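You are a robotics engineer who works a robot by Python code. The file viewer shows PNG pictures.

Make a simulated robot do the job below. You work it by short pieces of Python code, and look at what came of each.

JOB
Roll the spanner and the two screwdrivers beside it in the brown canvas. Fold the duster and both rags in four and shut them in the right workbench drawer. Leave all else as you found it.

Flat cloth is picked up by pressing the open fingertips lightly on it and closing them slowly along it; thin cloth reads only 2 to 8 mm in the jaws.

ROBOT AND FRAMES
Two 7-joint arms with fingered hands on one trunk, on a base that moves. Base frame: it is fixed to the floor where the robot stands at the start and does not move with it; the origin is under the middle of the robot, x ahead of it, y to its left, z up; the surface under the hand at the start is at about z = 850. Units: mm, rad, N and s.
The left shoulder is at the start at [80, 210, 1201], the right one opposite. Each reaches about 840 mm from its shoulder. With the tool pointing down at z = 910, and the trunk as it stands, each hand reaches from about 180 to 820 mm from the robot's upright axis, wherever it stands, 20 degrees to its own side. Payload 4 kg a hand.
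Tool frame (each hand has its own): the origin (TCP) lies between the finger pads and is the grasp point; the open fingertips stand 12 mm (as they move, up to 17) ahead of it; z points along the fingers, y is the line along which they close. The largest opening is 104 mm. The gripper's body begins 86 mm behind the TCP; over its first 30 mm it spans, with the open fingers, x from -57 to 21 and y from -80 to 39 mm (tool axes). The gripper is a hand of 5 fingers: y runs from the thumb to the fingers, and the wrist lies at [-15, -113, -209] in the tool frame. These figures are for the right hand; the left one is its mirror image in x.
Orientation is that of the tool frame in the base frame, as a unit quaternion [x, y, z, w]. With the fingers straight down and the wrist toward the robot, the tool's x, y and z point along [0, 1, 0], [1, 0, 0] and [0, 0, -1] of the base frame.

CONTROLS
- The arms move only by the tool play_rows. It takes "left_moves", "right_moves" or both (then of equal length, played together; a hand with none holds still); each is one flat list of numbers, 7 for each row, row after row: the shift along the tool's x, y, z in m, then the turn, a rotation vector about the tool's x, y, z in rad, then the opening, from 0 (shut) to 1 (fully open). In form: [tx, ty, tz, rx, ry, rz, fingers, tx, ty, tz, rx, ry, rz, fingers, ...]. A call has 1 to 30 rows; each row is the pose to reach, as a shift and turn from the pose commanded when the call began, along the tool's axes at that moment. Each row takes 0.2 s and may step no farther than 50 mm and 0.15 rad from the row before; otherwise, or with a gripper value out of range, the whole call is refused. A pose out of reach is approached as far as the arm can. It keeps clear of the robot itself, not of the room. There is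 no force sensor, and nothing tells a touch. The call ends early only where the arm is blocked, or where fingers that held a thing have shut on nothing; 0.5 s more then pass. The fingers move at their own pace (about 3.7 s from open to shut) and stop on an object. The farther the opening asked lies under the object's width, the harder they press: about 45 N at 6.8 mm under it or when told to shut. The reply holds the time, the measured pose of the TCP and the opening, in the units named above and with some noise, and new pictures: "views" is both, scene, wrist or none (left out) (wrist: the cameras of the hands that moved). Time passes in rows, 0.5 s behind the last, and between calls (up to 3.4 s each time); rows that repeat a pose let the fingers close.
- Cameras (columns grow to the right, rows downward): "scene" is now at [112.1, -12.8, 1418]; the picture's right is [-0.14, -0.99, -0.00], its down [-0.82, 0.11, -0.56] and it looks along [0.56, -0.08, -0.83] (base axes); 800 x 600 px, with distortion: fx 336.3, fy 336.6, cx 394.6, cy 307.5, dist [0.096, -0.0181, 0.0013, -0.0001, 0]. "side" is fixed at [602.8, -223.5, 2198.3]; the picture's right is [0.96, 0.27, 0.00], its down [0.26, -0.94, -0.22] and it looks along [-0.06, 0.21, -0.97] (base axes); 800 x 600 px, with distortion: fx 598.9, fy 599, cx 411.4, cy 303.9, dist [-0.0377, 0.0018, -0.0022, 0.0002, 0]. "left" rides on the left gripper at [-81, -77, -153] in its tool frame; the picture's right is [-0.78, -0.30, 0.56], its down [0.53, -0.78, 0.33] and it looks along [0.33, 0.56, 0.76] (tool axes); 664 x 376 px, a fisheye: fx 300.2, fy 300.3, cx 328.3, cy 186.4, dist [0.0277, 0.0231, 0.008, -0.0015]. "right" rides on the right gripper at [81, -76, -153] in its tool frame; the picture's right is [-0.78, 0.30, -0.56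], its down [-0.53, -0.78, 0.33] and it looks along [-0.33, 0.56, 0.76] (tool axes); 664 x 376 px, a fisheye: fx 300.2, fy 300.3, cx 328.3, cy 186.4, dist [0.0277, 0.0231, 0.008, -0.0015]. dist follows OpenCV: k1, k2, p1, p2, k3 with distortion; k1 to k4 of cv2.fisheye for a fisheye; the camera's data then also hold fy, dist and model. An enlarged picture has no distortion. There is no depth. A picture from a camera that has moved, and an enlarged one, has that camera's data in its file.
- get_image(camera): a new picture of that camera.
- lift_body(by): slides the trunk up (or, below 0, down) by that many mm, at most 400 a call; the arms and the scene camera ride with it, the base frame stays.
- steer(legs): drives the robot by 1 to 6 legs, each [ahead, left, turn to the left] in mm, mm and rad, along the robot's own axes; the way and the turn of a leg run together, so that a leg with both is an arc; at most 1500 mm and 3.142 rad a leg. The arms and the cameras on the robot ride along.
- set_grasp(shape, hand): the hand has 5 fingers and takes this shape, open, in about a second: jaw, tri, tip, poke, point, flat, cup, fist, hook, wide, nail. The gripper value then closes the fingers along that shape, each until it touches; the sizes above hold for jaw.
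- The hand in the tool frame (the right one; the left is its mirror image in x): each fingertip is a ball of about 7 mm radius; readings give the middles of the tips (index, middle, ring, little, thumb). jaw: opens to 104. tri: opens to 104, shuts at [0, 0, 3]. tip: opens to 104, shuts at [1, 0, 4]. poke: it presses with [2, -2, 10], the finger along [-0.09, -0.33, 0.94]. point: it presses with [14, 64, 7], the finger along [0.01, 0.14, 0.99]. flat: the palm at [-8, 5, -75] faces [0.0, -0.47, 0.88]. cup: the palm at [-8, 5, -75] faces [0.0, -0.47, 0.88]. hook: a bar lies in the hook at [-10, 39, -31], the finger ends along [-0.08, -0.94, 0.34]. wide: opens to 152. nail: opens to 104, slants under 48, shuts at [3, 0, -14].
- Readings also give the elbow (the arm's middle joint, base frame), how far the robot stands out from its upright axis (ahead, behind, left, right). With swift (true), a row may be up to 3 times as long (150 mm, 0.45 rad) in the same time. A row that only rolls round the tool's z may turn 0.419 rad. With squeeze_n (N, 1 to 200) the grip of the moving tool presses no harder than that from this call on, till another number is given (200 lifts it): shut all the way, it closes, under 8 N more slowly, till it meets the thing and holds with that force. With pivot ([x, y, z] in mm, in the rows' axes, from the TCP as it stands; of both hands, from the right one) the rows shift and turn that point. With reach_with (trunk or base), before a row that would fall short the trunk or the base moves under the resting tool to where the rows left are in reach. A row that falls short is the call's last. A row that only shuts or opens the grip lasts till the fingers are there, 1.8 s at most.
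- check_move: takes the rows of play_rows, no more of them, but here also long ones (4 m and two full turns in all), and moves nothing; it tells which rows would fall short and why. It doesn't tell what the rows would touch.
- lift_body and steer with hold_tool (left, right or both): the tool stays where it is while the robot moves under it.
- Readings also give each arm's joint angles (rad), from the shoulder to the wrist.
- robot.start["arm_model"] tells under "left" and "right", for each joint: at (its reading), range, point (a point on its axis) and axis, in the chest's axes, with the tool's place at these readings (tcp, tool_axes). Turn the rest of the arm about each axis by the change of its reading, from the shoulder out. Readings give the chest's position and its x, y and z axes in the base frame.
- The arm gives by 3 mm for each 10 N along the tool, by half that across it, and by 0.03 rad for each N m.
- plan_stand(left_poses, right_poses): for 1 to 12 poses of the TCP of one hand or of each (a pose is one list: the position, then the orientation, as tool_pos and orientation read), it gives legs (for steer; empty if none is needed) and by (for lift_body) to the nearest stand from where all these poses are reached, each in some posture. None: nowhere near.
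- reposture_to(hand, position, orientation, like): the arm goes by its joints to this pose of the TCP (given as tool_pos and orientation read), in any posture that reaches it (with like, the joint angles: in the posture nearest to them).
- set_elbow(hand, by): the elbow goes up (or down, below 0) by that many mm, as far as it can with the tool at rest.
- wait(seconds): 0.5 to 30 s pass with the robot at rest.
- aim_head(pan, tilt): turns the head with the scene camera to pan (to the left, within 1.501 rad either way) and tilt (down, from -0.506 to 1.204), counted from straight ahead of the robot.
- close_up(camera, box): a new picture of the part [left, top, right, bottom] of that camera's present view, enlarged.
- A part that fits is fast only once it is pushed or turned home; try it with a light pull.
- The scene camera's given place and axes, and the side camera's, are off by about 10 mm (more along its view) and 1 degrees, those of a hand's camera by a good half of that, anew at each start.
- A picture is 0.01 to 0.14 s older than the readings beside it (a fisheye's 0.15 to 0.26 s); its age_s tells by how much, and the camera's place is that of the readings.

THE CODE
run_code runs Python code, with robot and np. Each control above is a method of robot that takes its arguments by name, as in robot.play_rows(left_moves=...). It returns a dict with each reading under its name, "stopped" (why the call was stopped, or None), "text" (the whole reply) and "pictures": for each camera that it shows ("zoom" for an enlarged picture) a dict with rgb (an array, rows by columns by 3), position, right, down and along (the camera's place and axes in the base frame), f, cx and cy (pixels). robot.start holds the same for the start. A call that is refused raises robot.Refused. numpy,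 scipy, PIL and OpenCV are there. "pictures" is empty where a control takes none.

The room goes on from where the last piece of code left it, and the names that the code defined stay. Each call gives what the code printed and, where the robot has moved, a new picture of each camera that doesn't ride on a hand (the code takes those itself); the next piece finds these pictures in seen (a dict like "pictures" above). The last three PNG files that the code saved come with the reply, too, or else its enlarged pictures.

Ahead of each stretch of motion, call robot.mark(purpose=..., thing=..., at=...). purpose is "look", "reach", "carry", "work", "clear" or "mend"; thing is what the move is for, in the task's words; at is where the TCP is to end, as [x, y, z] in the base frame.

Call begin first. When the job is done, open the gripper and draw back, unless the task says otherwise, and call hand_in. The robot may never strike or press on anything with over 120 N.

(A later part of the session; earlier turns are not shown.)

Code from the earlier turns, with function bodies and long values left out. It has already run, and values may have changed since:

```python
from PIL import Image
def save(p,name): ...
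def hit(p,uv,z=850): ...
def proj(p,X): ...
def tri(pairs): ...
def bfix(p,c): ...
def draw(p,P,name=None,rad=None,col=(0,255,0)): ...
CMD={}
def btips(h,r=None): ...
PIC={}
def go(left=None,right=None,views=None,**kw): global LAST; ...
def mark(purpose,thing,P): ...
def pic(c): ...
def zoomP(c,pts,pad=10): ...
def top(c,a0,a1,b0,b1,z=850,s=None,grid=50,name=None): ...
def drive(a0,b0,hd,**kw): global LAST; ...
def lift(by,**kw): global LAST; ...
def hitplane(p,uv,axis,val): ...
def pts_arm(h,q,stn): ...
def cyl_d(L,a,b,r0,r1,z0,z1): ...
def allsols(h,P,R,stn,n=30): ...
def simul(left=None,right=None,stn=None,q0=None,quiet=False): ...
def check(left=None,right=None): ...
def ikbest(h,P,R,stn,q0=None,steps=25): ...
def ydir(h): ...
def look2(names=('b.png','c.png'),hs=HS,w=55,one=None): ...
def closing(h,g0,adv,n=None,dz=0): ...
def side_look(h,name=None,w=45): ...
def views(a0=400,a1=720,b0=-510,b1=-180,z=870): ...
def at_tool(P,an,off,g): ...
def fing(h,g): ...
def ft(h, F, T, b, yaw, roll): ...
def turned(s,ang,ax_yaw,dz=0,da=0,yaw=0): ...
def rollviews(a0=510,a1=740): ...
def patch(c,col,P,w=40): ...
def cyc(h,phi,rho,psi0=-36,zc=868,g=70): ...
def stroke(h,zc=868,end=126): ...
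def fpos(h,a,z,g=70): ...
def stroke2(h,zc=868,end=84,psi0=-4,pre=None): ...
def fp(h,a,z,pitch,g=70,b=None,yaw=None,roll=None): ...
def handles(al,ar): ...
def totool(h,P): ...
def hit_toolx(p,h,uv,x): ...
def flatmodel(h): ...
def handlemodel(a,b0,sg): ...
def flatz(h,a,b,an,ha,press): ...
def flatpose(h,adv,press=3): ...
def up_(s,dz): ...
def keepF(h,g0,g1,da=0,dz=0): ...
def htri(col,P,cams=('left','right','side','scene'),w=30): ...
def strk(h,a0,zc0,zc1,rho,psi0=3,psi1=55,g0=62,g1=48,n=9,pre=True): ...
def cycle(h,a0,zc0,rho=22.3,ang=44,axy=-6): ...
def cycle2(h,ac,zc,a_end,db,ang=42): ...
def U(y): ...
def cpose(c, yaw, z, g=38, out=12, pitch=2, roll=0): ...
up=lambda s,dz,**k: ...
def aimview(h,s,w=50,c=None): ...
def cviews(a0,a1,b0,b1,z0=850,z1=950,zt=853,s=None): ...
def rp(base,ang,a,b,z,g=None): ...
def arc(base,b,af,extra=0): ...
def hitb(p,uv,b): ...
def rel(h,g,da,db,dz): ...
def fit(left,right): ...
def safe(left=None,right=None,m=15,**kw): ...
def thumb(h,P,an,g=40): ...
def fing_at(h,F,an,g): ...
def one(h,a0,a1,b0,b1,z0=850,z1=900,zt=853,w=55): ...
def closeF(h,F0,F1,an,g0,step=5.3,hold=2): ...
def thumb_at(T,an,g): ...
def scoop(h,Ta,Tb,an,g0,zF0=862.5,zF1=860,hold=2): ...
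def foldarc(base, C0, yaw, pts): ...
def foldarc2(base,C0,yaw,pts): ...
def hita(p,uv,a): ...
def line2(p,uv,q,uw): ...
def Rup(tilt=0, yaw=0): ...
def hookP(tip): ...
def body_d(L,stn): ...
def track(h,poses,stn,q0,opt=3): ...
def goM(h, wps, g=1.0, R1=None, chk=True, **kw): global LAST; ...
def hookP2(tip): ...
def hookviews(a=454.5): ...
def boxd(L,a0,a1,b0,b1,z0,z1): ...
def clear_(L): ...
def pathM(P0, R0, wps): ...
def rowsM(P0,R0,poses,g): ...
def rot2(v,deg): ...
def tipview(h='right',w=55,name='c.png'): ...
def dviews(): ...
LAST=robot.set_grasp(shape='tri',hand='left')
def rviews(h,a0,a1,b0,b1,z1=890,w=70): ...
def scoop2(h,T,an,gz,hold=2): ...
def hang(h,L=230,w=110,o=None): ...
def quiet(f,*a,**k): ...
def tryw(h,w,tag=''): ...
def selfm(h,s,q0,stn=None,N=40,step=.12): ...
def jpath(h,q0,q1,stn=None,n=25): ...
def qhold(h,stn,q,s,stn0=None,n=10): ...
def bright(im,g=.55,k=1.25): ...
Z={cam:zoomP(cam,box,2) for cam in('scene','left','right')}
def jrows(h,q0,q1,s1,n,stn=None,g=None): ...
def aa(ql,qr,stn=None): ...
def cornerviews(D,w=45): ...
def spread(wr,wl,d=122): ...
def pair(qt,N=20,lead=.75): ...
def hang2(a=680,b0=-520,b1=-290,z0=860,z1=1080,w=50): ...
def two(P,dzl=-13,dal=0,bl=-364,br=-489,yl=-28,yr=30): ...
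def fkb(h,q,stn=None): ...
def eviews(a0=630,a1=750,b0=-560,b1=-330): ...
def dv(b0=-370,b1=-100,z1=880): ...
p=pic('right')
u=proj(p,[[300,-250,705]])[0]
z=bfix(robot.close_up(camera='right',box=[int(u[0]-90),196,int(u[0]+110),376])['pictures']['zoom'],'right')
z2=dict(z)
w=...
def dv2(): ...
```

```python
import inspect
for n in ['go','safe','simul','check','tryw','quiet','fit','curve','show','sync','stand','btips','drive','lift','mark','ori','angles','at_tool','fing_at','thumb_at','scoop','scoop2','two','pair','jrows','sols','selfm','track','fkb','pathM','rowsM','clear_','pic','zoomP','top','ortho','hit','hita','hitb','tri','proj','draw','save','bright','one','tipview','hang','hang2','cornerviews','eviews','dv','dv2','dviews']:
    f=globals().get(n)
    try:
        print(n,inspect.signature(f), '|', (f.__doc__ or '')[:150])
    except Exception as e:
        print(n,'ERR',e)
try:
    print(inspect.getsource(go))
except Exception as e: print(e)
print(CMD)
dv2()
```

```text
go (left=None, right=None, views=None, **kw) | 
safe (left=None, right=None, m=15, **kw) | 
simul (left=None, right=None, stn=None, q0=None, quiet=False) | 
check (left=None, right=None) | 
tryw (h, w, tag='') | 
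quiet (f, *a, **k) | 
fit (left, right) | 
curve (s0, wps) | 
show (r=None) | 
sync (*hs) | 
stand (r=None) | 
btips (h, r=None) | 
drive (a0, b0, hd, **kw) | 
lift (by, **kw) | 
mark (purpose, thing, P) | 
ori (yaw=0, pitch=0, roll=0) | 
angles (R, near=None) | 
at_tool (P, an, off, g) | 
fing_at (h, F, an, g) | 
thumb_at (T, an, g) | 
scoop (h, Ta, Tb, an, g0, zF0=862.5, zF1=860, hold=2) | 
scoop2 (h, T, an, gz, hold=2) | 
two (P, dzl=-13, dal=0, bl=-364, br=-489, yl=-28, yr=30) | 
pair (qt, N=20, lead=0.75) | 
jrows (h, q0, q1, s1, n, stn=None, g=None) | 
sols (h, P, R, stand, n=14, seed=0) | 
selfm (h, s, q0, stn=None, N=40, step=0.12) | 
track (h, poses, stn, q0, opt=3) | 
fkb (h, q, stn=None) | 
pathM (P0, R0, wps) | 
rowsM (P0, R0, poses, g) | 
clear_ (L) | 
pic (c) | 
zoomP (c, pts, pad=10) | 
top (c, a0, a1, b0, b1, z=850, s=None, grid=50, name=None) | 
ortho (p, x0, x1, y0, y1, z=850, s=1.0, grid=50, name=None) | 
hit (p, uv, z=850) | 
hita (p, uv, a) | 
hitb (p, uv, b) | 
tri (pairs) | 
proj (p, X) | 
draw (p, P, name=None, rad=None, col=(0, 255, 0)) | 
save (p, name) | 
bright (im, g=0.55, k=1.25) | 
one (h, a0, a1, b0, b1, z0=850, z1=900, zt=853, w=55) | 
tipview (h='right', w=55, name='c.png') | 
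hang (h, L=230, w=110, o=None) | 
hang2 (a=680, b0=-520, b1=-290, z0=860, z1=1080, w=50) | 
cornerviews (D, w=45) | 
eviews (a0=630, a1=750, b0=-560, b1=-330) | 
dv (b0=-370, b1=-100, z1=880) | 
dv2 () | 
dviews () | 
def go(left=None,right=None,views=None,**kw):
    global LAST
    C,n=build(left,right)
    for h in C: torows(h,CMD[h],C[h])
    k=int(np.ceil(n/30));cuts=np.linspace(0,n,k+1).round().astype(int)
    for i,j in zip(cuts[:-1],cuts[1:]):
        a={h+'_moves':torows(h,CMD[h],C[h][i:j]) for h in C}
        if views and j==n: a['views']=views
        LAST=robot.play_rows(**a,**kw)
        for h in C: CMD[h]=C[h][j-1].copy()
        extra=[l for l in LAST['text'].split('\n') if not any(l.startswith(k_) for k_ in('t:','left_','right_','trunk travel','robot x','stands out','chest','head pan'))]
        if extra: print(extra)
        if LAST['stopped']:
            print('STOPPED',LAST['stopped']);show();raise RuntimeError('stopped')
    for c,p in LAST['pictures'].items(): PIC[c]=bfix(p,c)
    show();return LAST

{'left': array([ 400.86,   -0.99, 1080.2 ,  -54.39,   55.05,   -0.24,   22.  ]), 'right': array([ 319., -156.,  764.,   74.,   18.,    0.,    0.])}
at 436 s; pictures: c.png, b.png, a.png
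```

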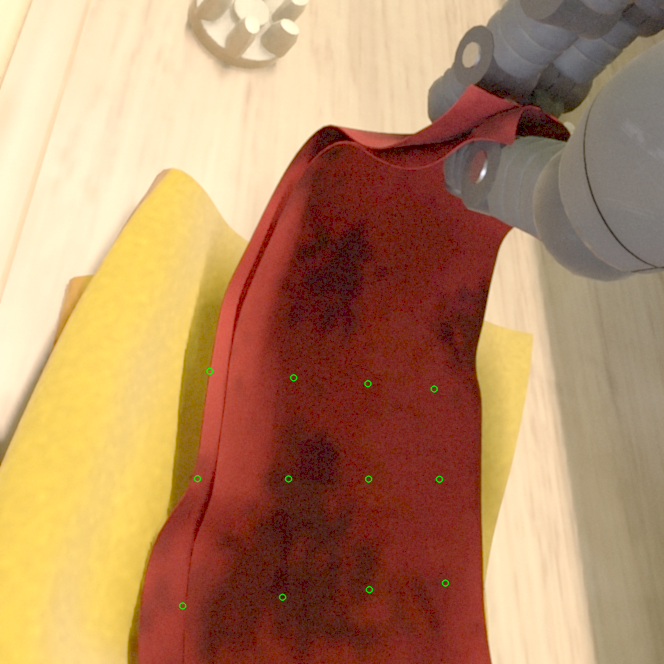

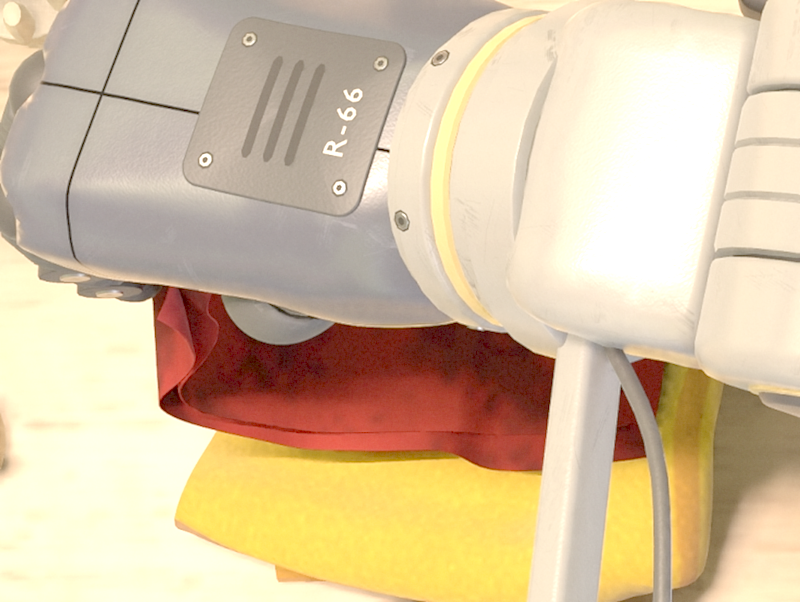

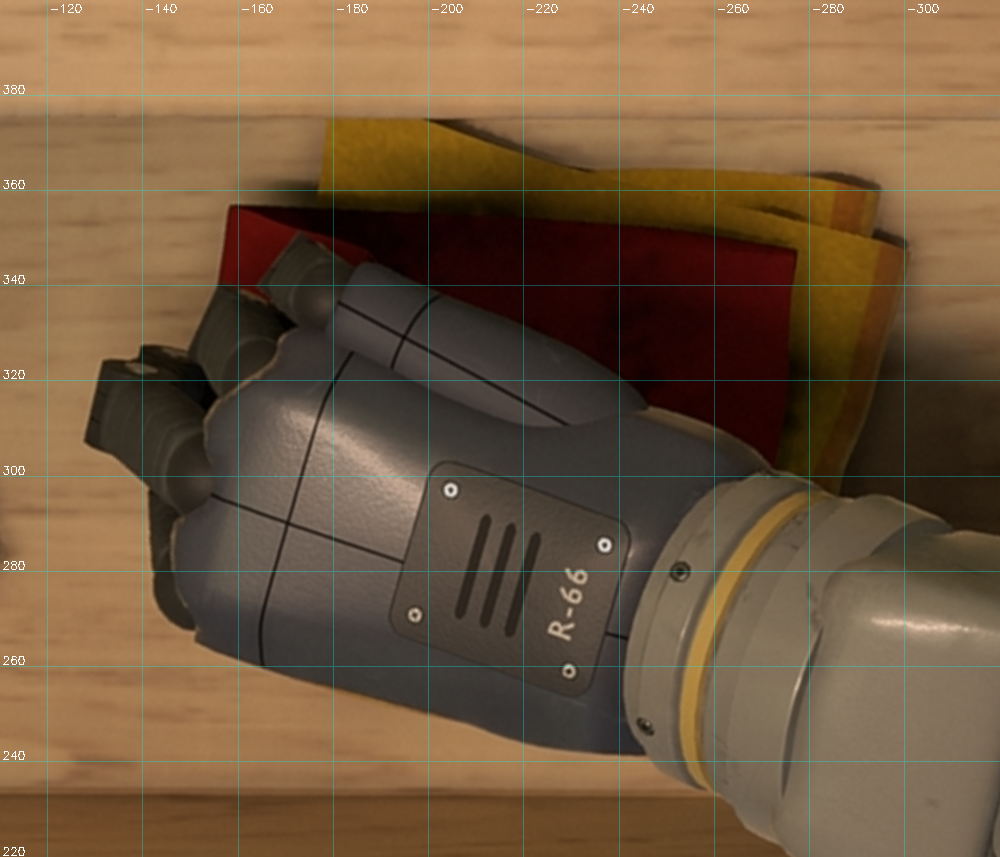

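```python
w=[(4,[318,-182,764,74,18,0,0]),(4,[317,-204,748,74,18,0,0]),(3,[316,-214,736,74,17,0,0])]
tryw('right',w)
print(btips('right').round())
```

```text
 True 22 right err 0.0 margin 0.17 {'bench': 22, 'roll': 54, 'dfront': 44, 'dside': 45} q [ 1.    0.54 -2.4   1.63  0.22 -0.3   0.19] elb [ 227. -665.  984.] 
[[ 311. -152.  762.]
 [ 329. -156.  761.]
 [ 337. -187.  825.]
 [ 348. -192.  829.]
 [ 318. -164.  758.]]
at 436 s; pictures: scene, side
```

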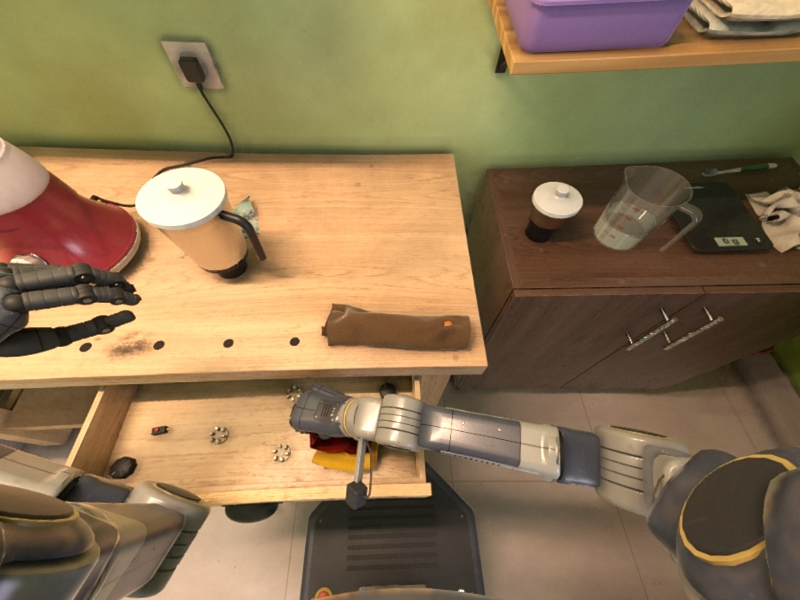

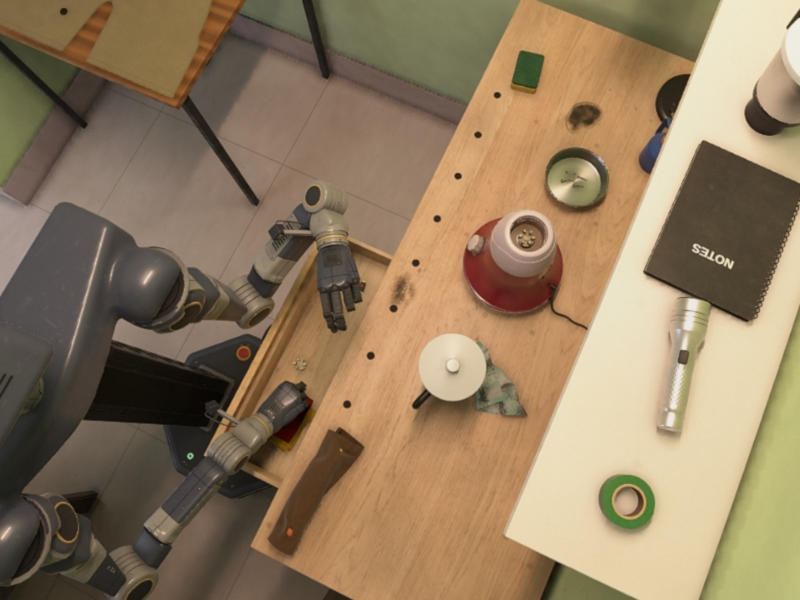

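```python
mark('work','red rag',[316,-214,736])
safe(right=w,m=10)
dv2()
```

```text
left err 0 margin 0.0 {'dfront': 97} q [ 1.23  0.32 -0.07  1.77  1.91 -2.01 -0.97] elb [171. -27. 942.]
right err 0.0 margin 0.17 {'bench': 22, 'roll': 54, 'dfront': 44, 'dside': 45} q [ 1.    0.54 -2.4   1.63  0.22 -0.3   0.19] elb [ 227. -665.  984.]
arm-arm 148
11 rows in reach
["right joints allow a turn about the tool's z of: [0.175, -5.061]"]
t 438.8 stopped None stand [  69.4 -309.7    0.1 1233.1]
  left cmd [ 400.9   -1.  1080.2  -54.4   55.    -0.2   22. ] meas [ 401.    -1.1 1080.1  -54.4   55.    -0.2   22.1] elb [172. -29. 942.] q [ 1.23  0.32 -0.07  1.77  1.91 -2.01 -0.97]
  right cmd [ 316. -214.  736.   74.   17.    0.    0.] meas [ 315.6 -214.   736.    74.    17.2    0.1    0. ] elb [ 227. -667.  983.] q [ 1.    0.53 -2.4   1.63  0.2  -0.3   0.2 ]
at 439 s; pictures: scene, side, c.png, b.png, a.png
```

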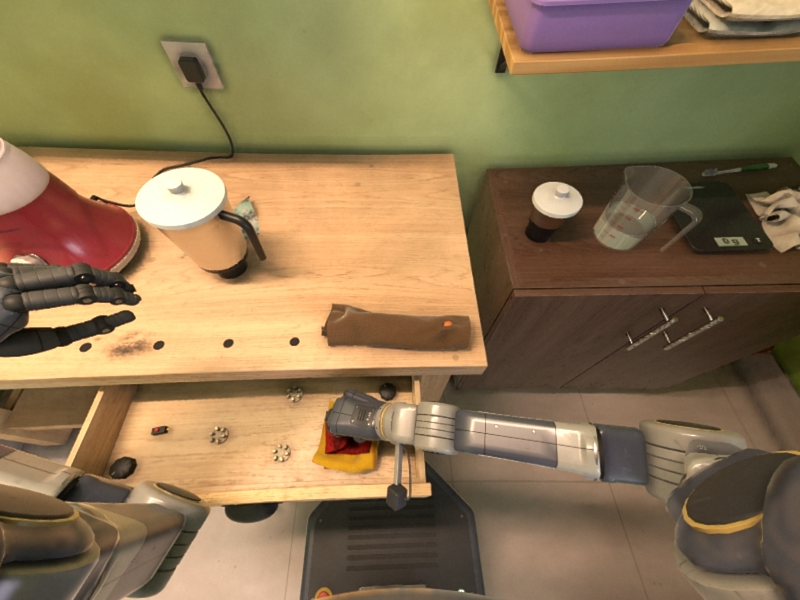

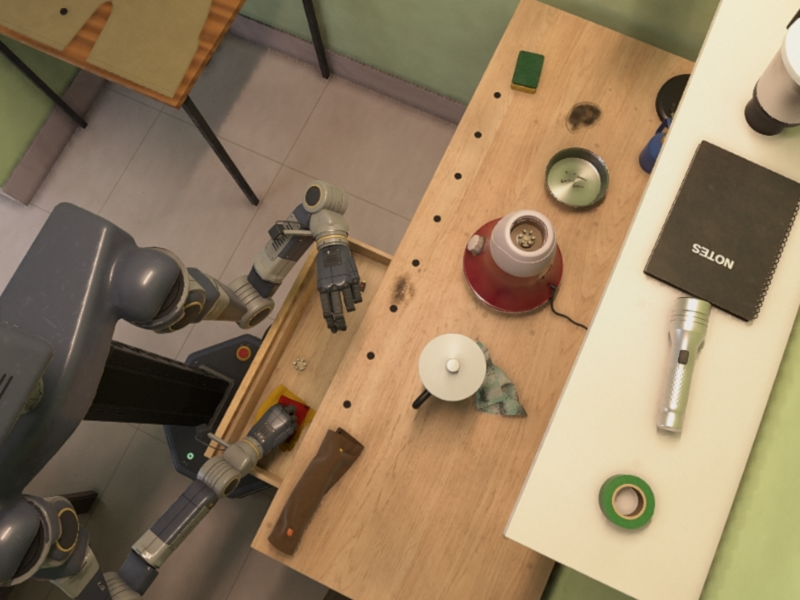

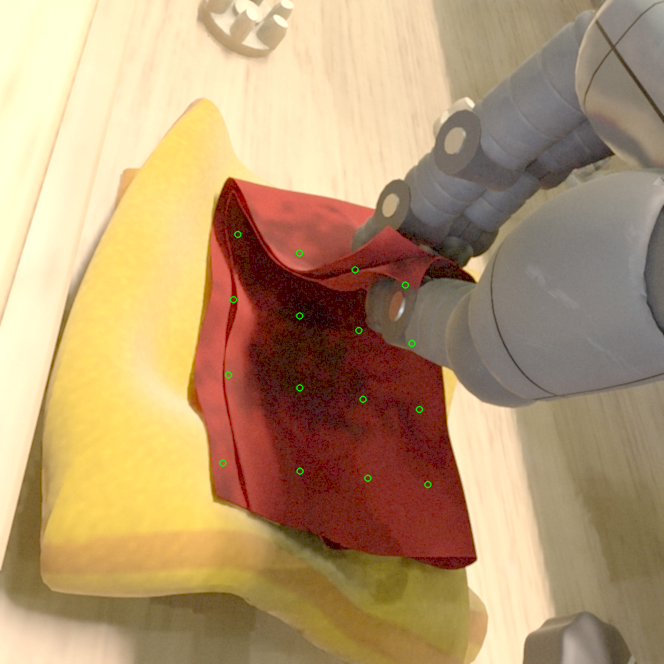

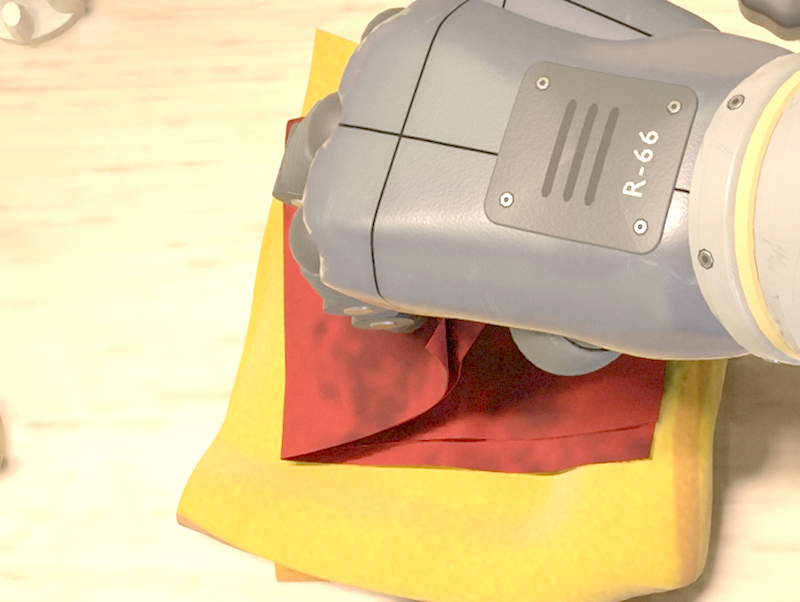

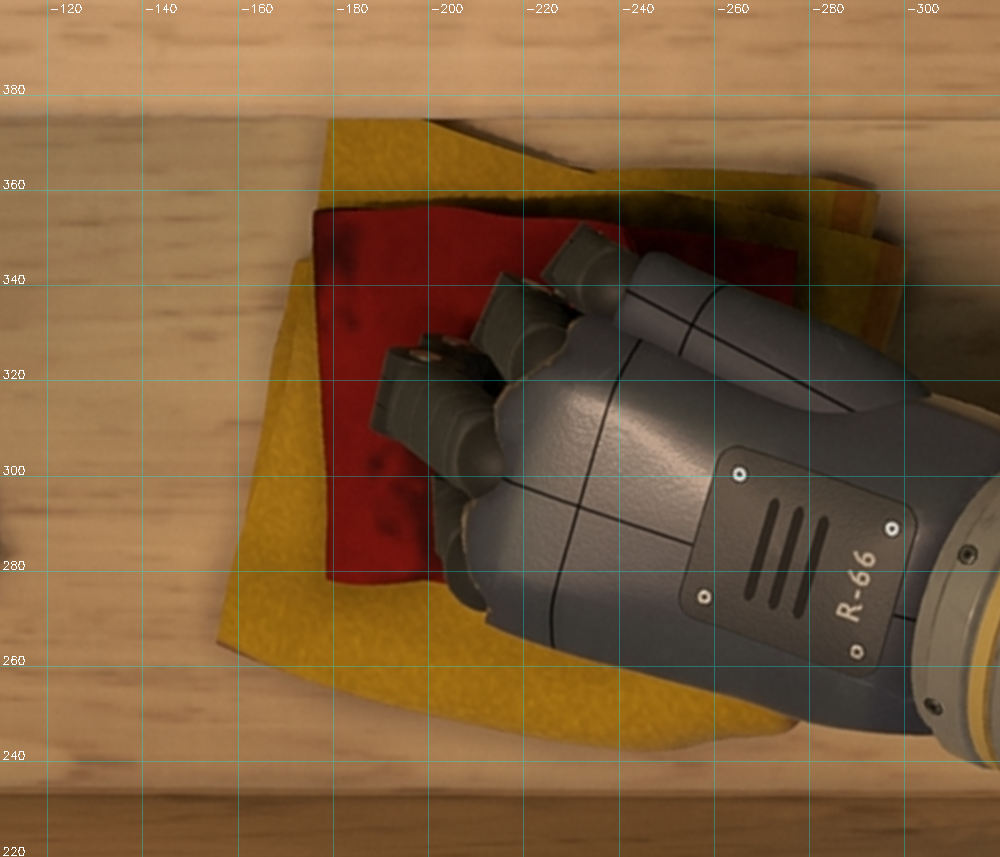

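```python
r=PIC['rightz'];s=PIC['sz']
for n,u,v in [('spine near',(232,180),(282,458)),('free near',(214,497),(652,459)),('corner',(390,228),(427,345)),('bend',(295,277),(440,397))]:
    print(n,tri([(r,u),(s,v)]))
print(hit(r,[(476,560)],707),hit(r,[(214,497)],710))
c=btips('right')[[0,1,4]].mean(0)
z=zoomP('right',[c+[i,j,k] for i in(-50,40) for j in(-30,45) for k in(-25,25)],2);Image.fromarray(bright(z['rgb'],.45,1.25)).save('c.png');Z['right']=z
z=zoomP('scene',[c+[i,j,k] for i in(-50,10) for j in(-50,45) for k in(-25,25)],2);Image.fromarray(bright(z['rgb'],.5,1.2)).save('b.png');Z['scene']=z
```

```text
spine near (array([ 277.4, -180. ,  702.8]), [1.0, 1.0])
free near (array([ 272.4, -270.1,  717.4]), [0.4, 0.4])
corner (array([ 294. , -220.2,  752.9]), [0.6, 0.6])
bend (array([ 287., -220.,  723.]), [0.7, 0.7])
[[ 352.1 -277.9  707. ]] [[ 276.2 -268.4  710. ]]
at 439 s; pictures: c.png, b.png
```

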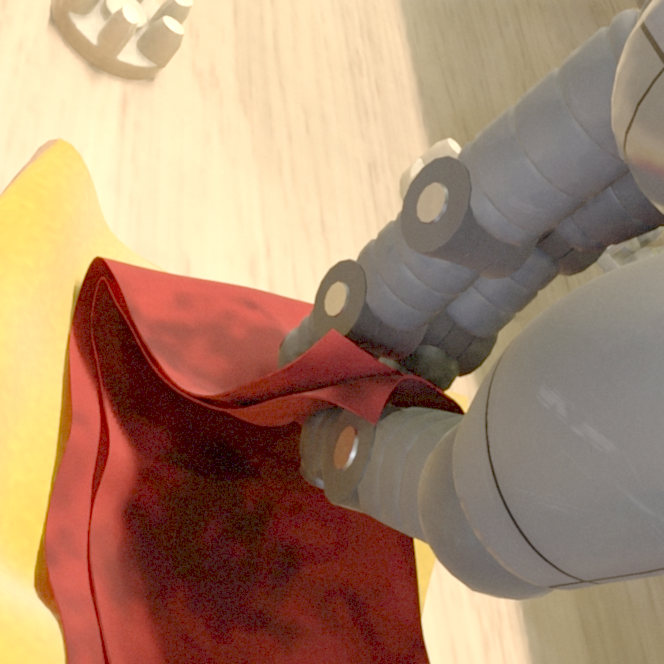

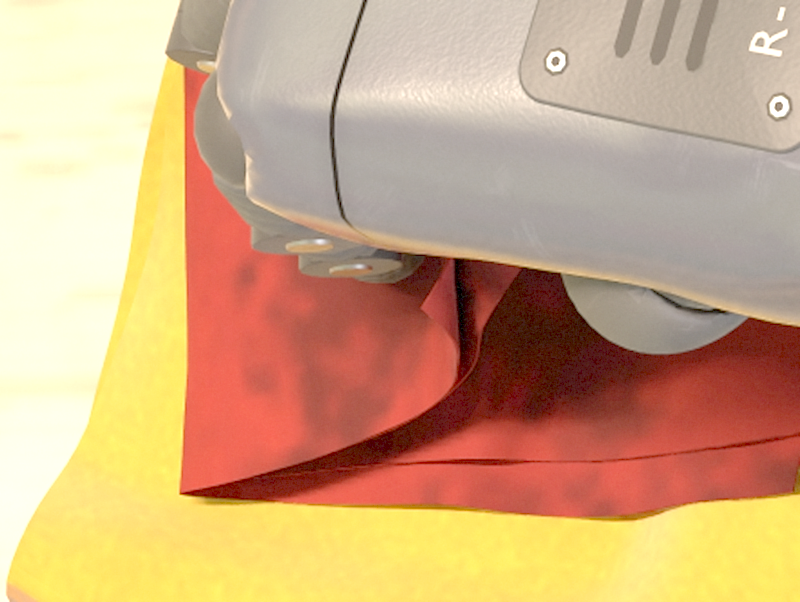

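```python
w1=[(3,[313,-229,733,74,15,0,0])]
w2=[(4,[311,-238,733,74,9,0,18]),(3,[309,-257,735,74,0,0,20]),(3,[308,-280,742,74,-11,0,20]),(3,[308,-282,792,74,-8,0,20])]
tryw('right',w1+w2)
mark('work','red rag',[313,-229,733])
safe(right=w1,m=8)
dv2()
```

```text
True 24 right err 0.0 margin 0.14 {'bench': 24, 'roll': 55, 'dfront': 44, 'dside': 34} q [ 0.78  0.66 -2.13  1.94  0.46 -1.05  0.18] elb [ 274. -666. 1004.] 
left err 0 margin 0.0 {'dfront': 97} q [ 1.23  0.32 -0.07  1.77  1.91 -2.01 -0.97] elb [171. -27. 942.]
right err 0.0 margin 0.14 {'bench': 26, 'roll': 68, 'dfront': 44, 'dside': 37} q [ 1.02  0.57 -2.43  1.65  0.22 -0.32  0.21] elb [ 230. -674.  990.]
arm-arm 196
3 rows in reach
["right joints allow a turn about the tool's z of: [0.175, -5.061]"]
t 439.8 stopped None stand [  69.3 -309.8    0.1 1233.1]
  left cmd [ 400.9   -1.  1080.2  -54.4   55.    -0.2   22. ] meas [ 400.9   -1.2 1080.2  -54.4   55.    -0.2   22.1] elb [172. -29. 942.] q [ 1.23  0.32 -0.07  1.77  1.91 -2.01 -0.97]
  right cmd [ 313. -229.  733.   74.   15.    0.    0.] meas [ 312.8 -229.5  733.5   74.    14.9    0.     0. ] elb [ 228. -676.  989.] q [ 1.02  0.57 -2.43  1.66  0.21 -0.33  0.21]
at 440 s; pictures: scene, side, c.png, b.png, a.png
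```

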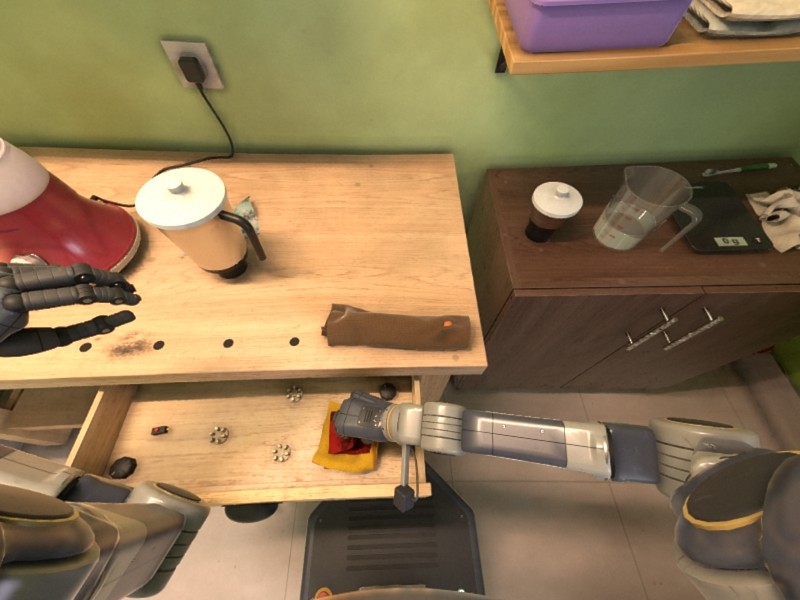

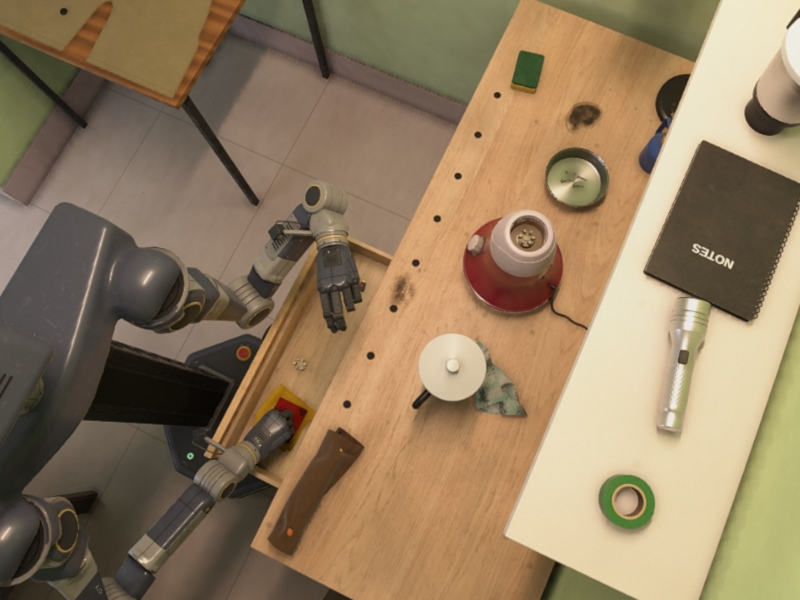

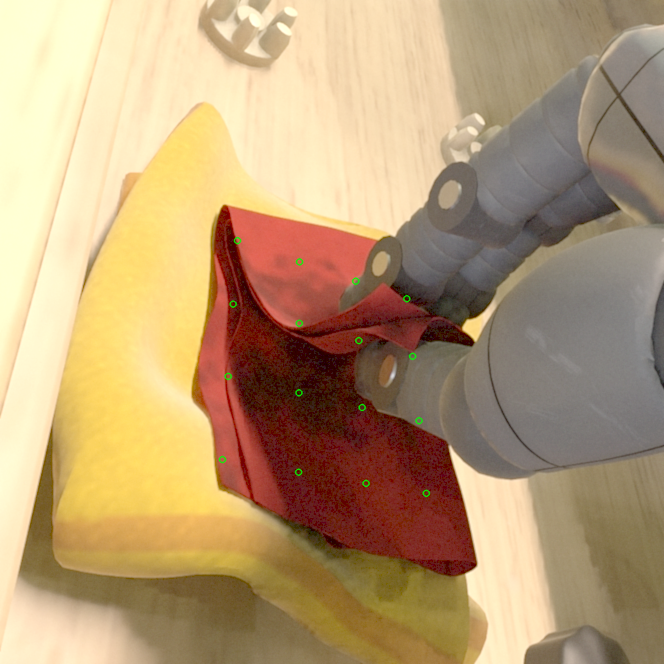

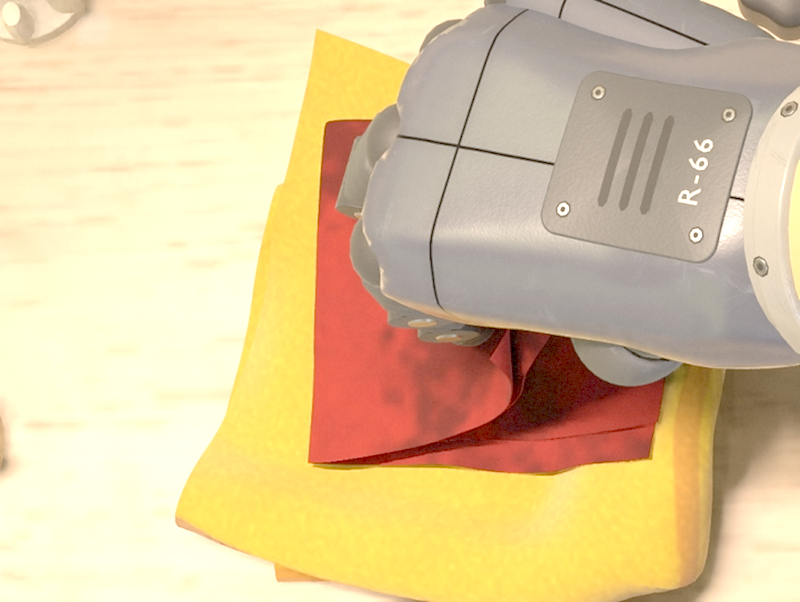

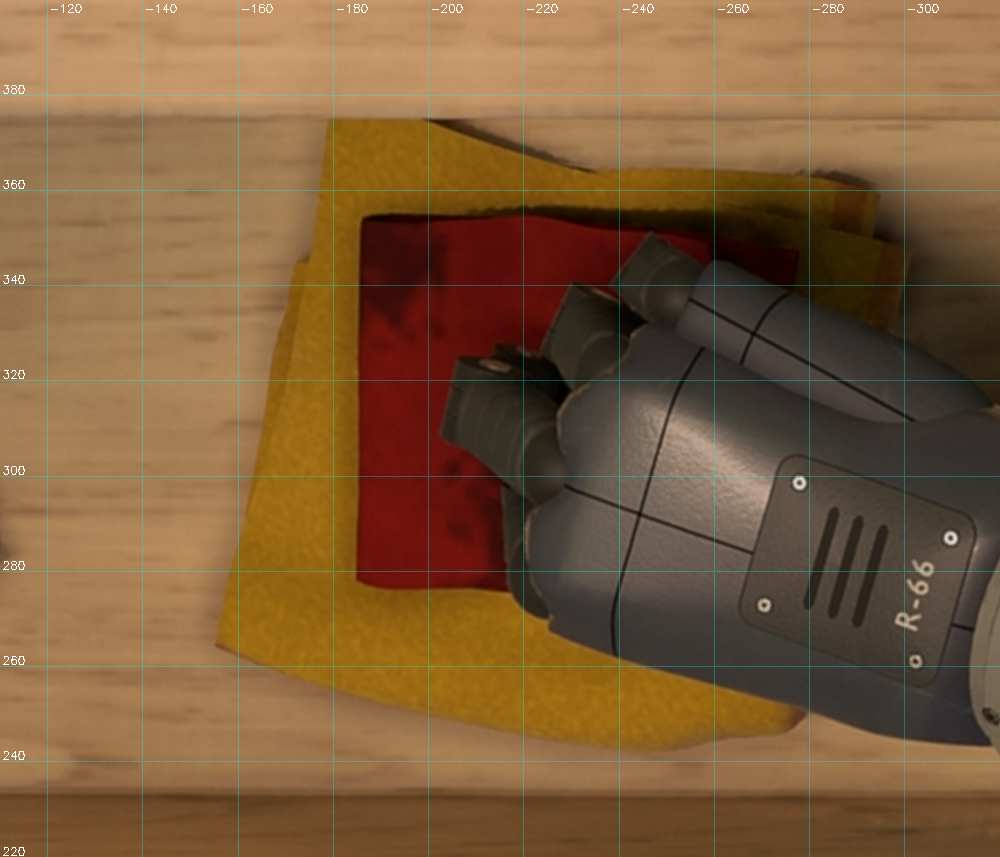

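```python
mark('clear','red rag',[308,-282,792])
safe(right=w2,m=8)
dv2()
```

```text
left err 0 margin 0.0 {'dfront': 97} q [ 1.23  0.32 -0.07  1.77  1.91 -2.01 -0.97] elb [171. -27. 942.]
right err 0.0 margin 0.15 {'bench': 24, 'roll': 55, 'dfront': 46, 'dside': 34} q [ 0.78  0.66 -2.13  1.94  0.46 -1.05  0.18] elb [ 274. -666. 1004.]
arm-arm 199
13 rows in reach
["right joints allow a turn about the tool's z of: [3.84, -3.491]"]
t 443.0 stopped None stand [  69.6 -309.8    0.1 1232.9]
  left cmd [ 400.9   -1.  1080.2  -54.4   55.    -0.2   22. ] meas [ 401.1   -1.2 1080.3  -54.5   55.    -0.    22.1] elb [172. -29. 942.] q [ 1.23  0.32 -0.07  1.77  1.91 -2.01 -0.97]
  right cmd [ 308. -282.  792.   74.   -8.    0.   20.] meas [ 307.6 -282.   792.8   73.9   -8.1    0.1   19.4] elb [ 270. -665. 1000.] q [ 0.78  0.64 -2.12  1.94  0.45 -1.07  0.18]
at 443 s; pictures: scene, side, c.png, b.png, a.png
```

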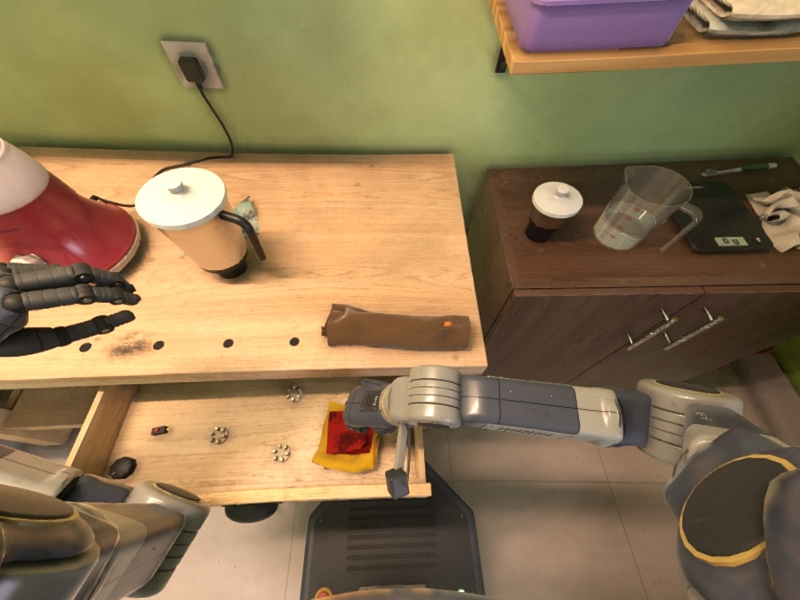

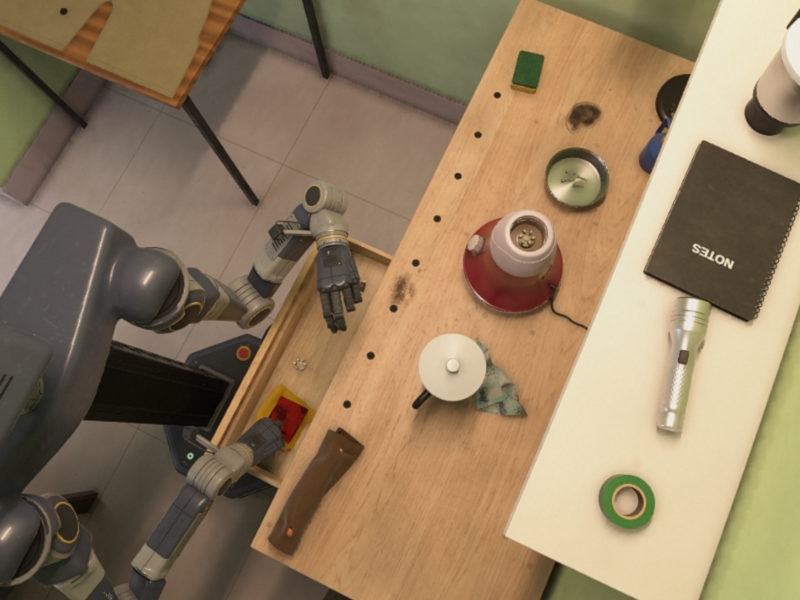

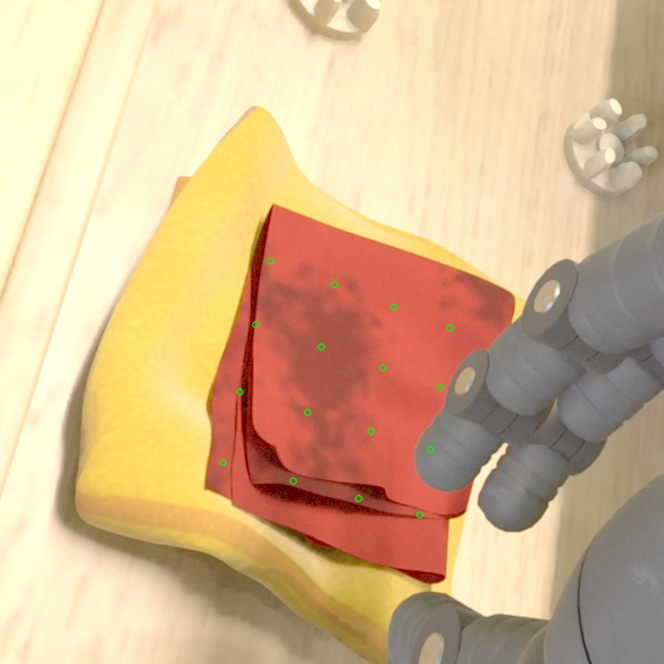

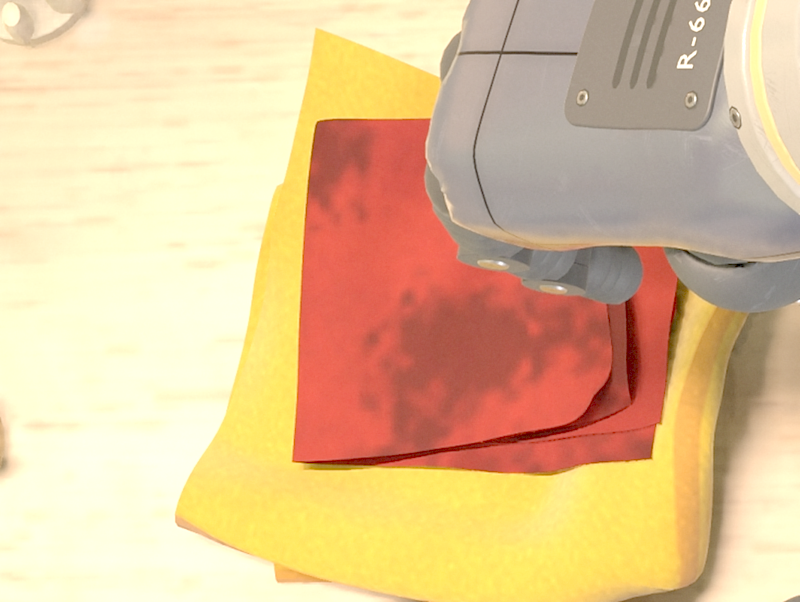

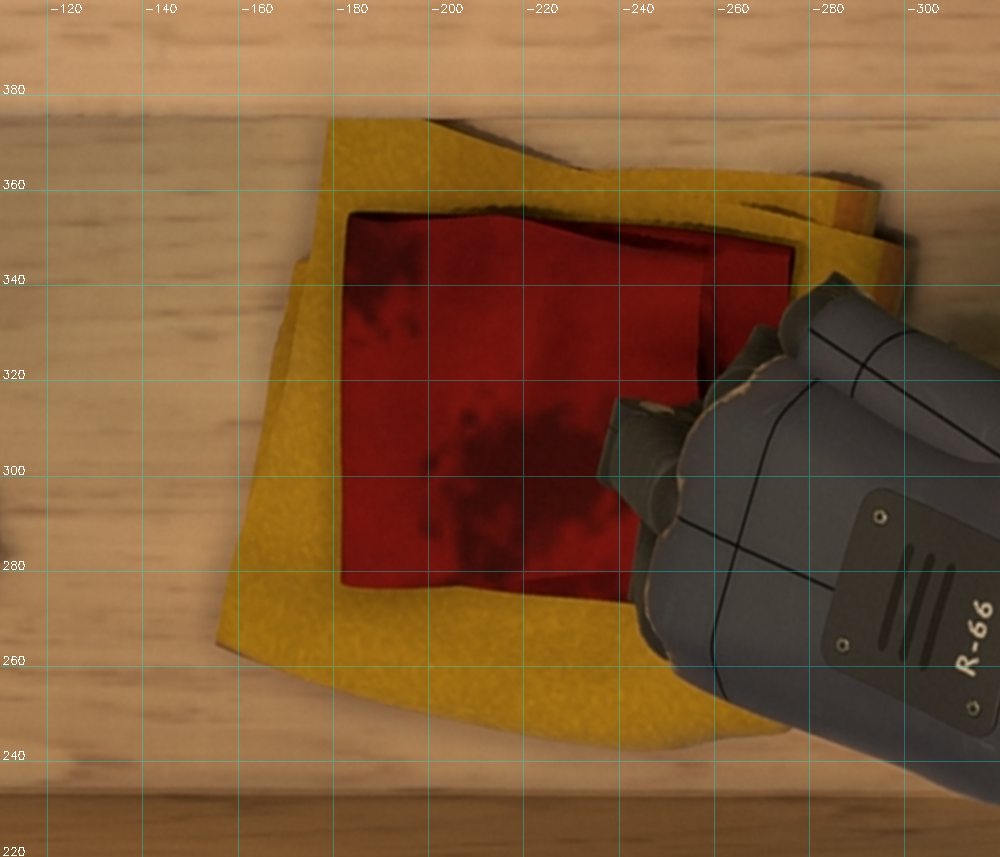

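```python
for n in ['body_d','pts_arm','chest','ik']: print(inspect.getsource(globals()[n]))
print(LAST['text'])
r=PIC['rightz'];s=PIC['sz']
print(tri([(r,(254,484)),(s,(632,405))]),tri([(r,(273,206)),(s,(293,460))]))
PIC['gs']=top('side',620,860,-80,160,z=856,grid=20,name='a.png')
z=zoomP('scene',[[a,b,k] for a in(680,850) for b in(-60,100) for k in(850,880)],2);save(z,'b.png');Z['scene']=z
z=zoomP('side',[[a,b,k] for a in(-250,250) for b in(-600,0) for k in(300,1200)],2);Image.fromarray(bright(z['rgb'],.6,1.2)).save('c.png');Z['side']=z
```

```text
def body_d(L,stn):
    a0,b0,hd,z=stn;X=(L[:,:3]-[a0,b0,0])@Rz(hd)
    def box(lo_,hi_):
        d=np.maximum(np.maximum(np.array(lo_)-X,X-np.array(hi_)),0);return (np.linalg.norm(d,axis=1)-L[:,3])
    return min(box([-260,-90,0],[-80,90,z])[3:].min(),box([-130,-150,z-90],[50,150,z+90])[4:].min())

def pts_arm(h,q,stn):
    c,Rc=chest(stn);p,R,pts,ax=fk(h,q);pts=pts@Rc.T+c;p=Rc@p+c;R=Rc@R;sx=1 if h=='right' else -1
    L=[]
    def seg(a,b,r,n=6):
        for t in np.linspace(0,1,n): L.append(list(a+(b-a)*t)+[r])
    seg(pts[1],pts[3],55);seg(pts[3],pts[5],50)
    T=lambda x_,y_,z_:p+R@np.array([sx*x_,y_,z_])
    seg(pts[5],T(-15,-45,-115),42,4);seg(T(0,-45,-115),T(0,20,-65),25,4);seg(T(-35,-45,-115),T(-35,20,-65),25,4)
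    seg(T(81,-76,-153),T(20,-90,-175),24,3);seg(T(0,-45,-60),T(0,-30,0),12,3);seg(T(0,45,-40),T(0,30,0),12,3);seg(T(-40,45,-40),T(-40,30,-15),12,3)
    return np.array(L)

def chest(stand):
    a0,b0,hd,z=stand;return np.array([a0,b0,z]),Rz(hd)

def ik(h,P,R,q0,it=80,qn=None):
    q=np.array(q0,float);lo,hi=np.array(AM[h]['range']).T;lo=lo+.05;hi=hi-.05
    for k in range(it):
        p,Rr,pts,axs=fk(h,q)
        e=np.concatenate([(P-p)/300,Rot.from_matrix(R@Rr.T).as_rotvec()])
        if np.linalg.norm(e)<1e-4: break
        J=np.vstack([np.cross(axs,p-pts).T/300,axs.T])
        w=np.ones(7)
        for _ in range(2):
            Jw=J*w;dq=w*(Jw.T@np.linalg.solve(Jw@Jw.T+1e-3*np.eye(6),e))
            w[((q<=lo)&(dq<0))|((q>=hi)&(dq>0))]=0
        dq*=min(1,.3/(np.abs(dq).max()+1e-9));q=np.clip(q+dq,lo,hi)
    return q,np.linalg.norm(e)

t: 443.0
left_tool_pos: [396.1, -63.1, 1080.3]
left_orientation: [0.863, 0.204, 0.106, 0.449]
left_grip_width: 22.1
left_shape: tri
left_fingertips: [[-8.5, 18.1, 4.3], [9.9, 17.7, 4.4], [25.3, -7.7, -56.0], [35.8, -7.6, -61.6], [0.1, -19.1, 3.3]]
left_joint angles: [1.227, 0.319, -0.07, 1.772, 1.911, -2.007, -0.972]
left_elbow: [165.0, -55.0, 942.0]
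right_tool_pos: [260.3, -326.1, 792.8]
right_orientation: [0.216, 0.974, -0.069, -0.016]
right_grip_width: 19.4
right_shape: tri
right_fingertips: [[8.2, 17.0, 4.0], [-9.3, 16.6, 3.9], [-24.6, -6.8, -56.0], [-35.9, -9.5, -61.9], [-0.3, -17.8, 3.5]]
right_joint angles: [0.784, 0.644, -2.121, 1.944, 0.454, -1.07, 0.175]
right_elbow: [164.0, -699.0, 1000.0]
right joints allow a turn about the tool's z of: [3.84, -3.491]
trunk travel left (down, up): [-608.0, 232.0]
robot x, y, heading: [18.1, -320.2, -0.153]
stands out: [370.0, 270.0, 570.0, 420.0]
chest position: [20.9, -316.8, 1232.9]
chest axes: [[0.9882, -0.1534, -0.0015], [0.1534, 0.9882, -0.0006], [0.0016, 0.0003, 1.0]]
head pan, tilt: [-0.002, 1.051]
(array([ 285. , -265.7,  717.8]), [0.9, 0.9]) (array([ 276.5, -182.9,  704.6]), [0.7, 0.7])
at 443 s; pictures: a.png, b.png, c.png
```

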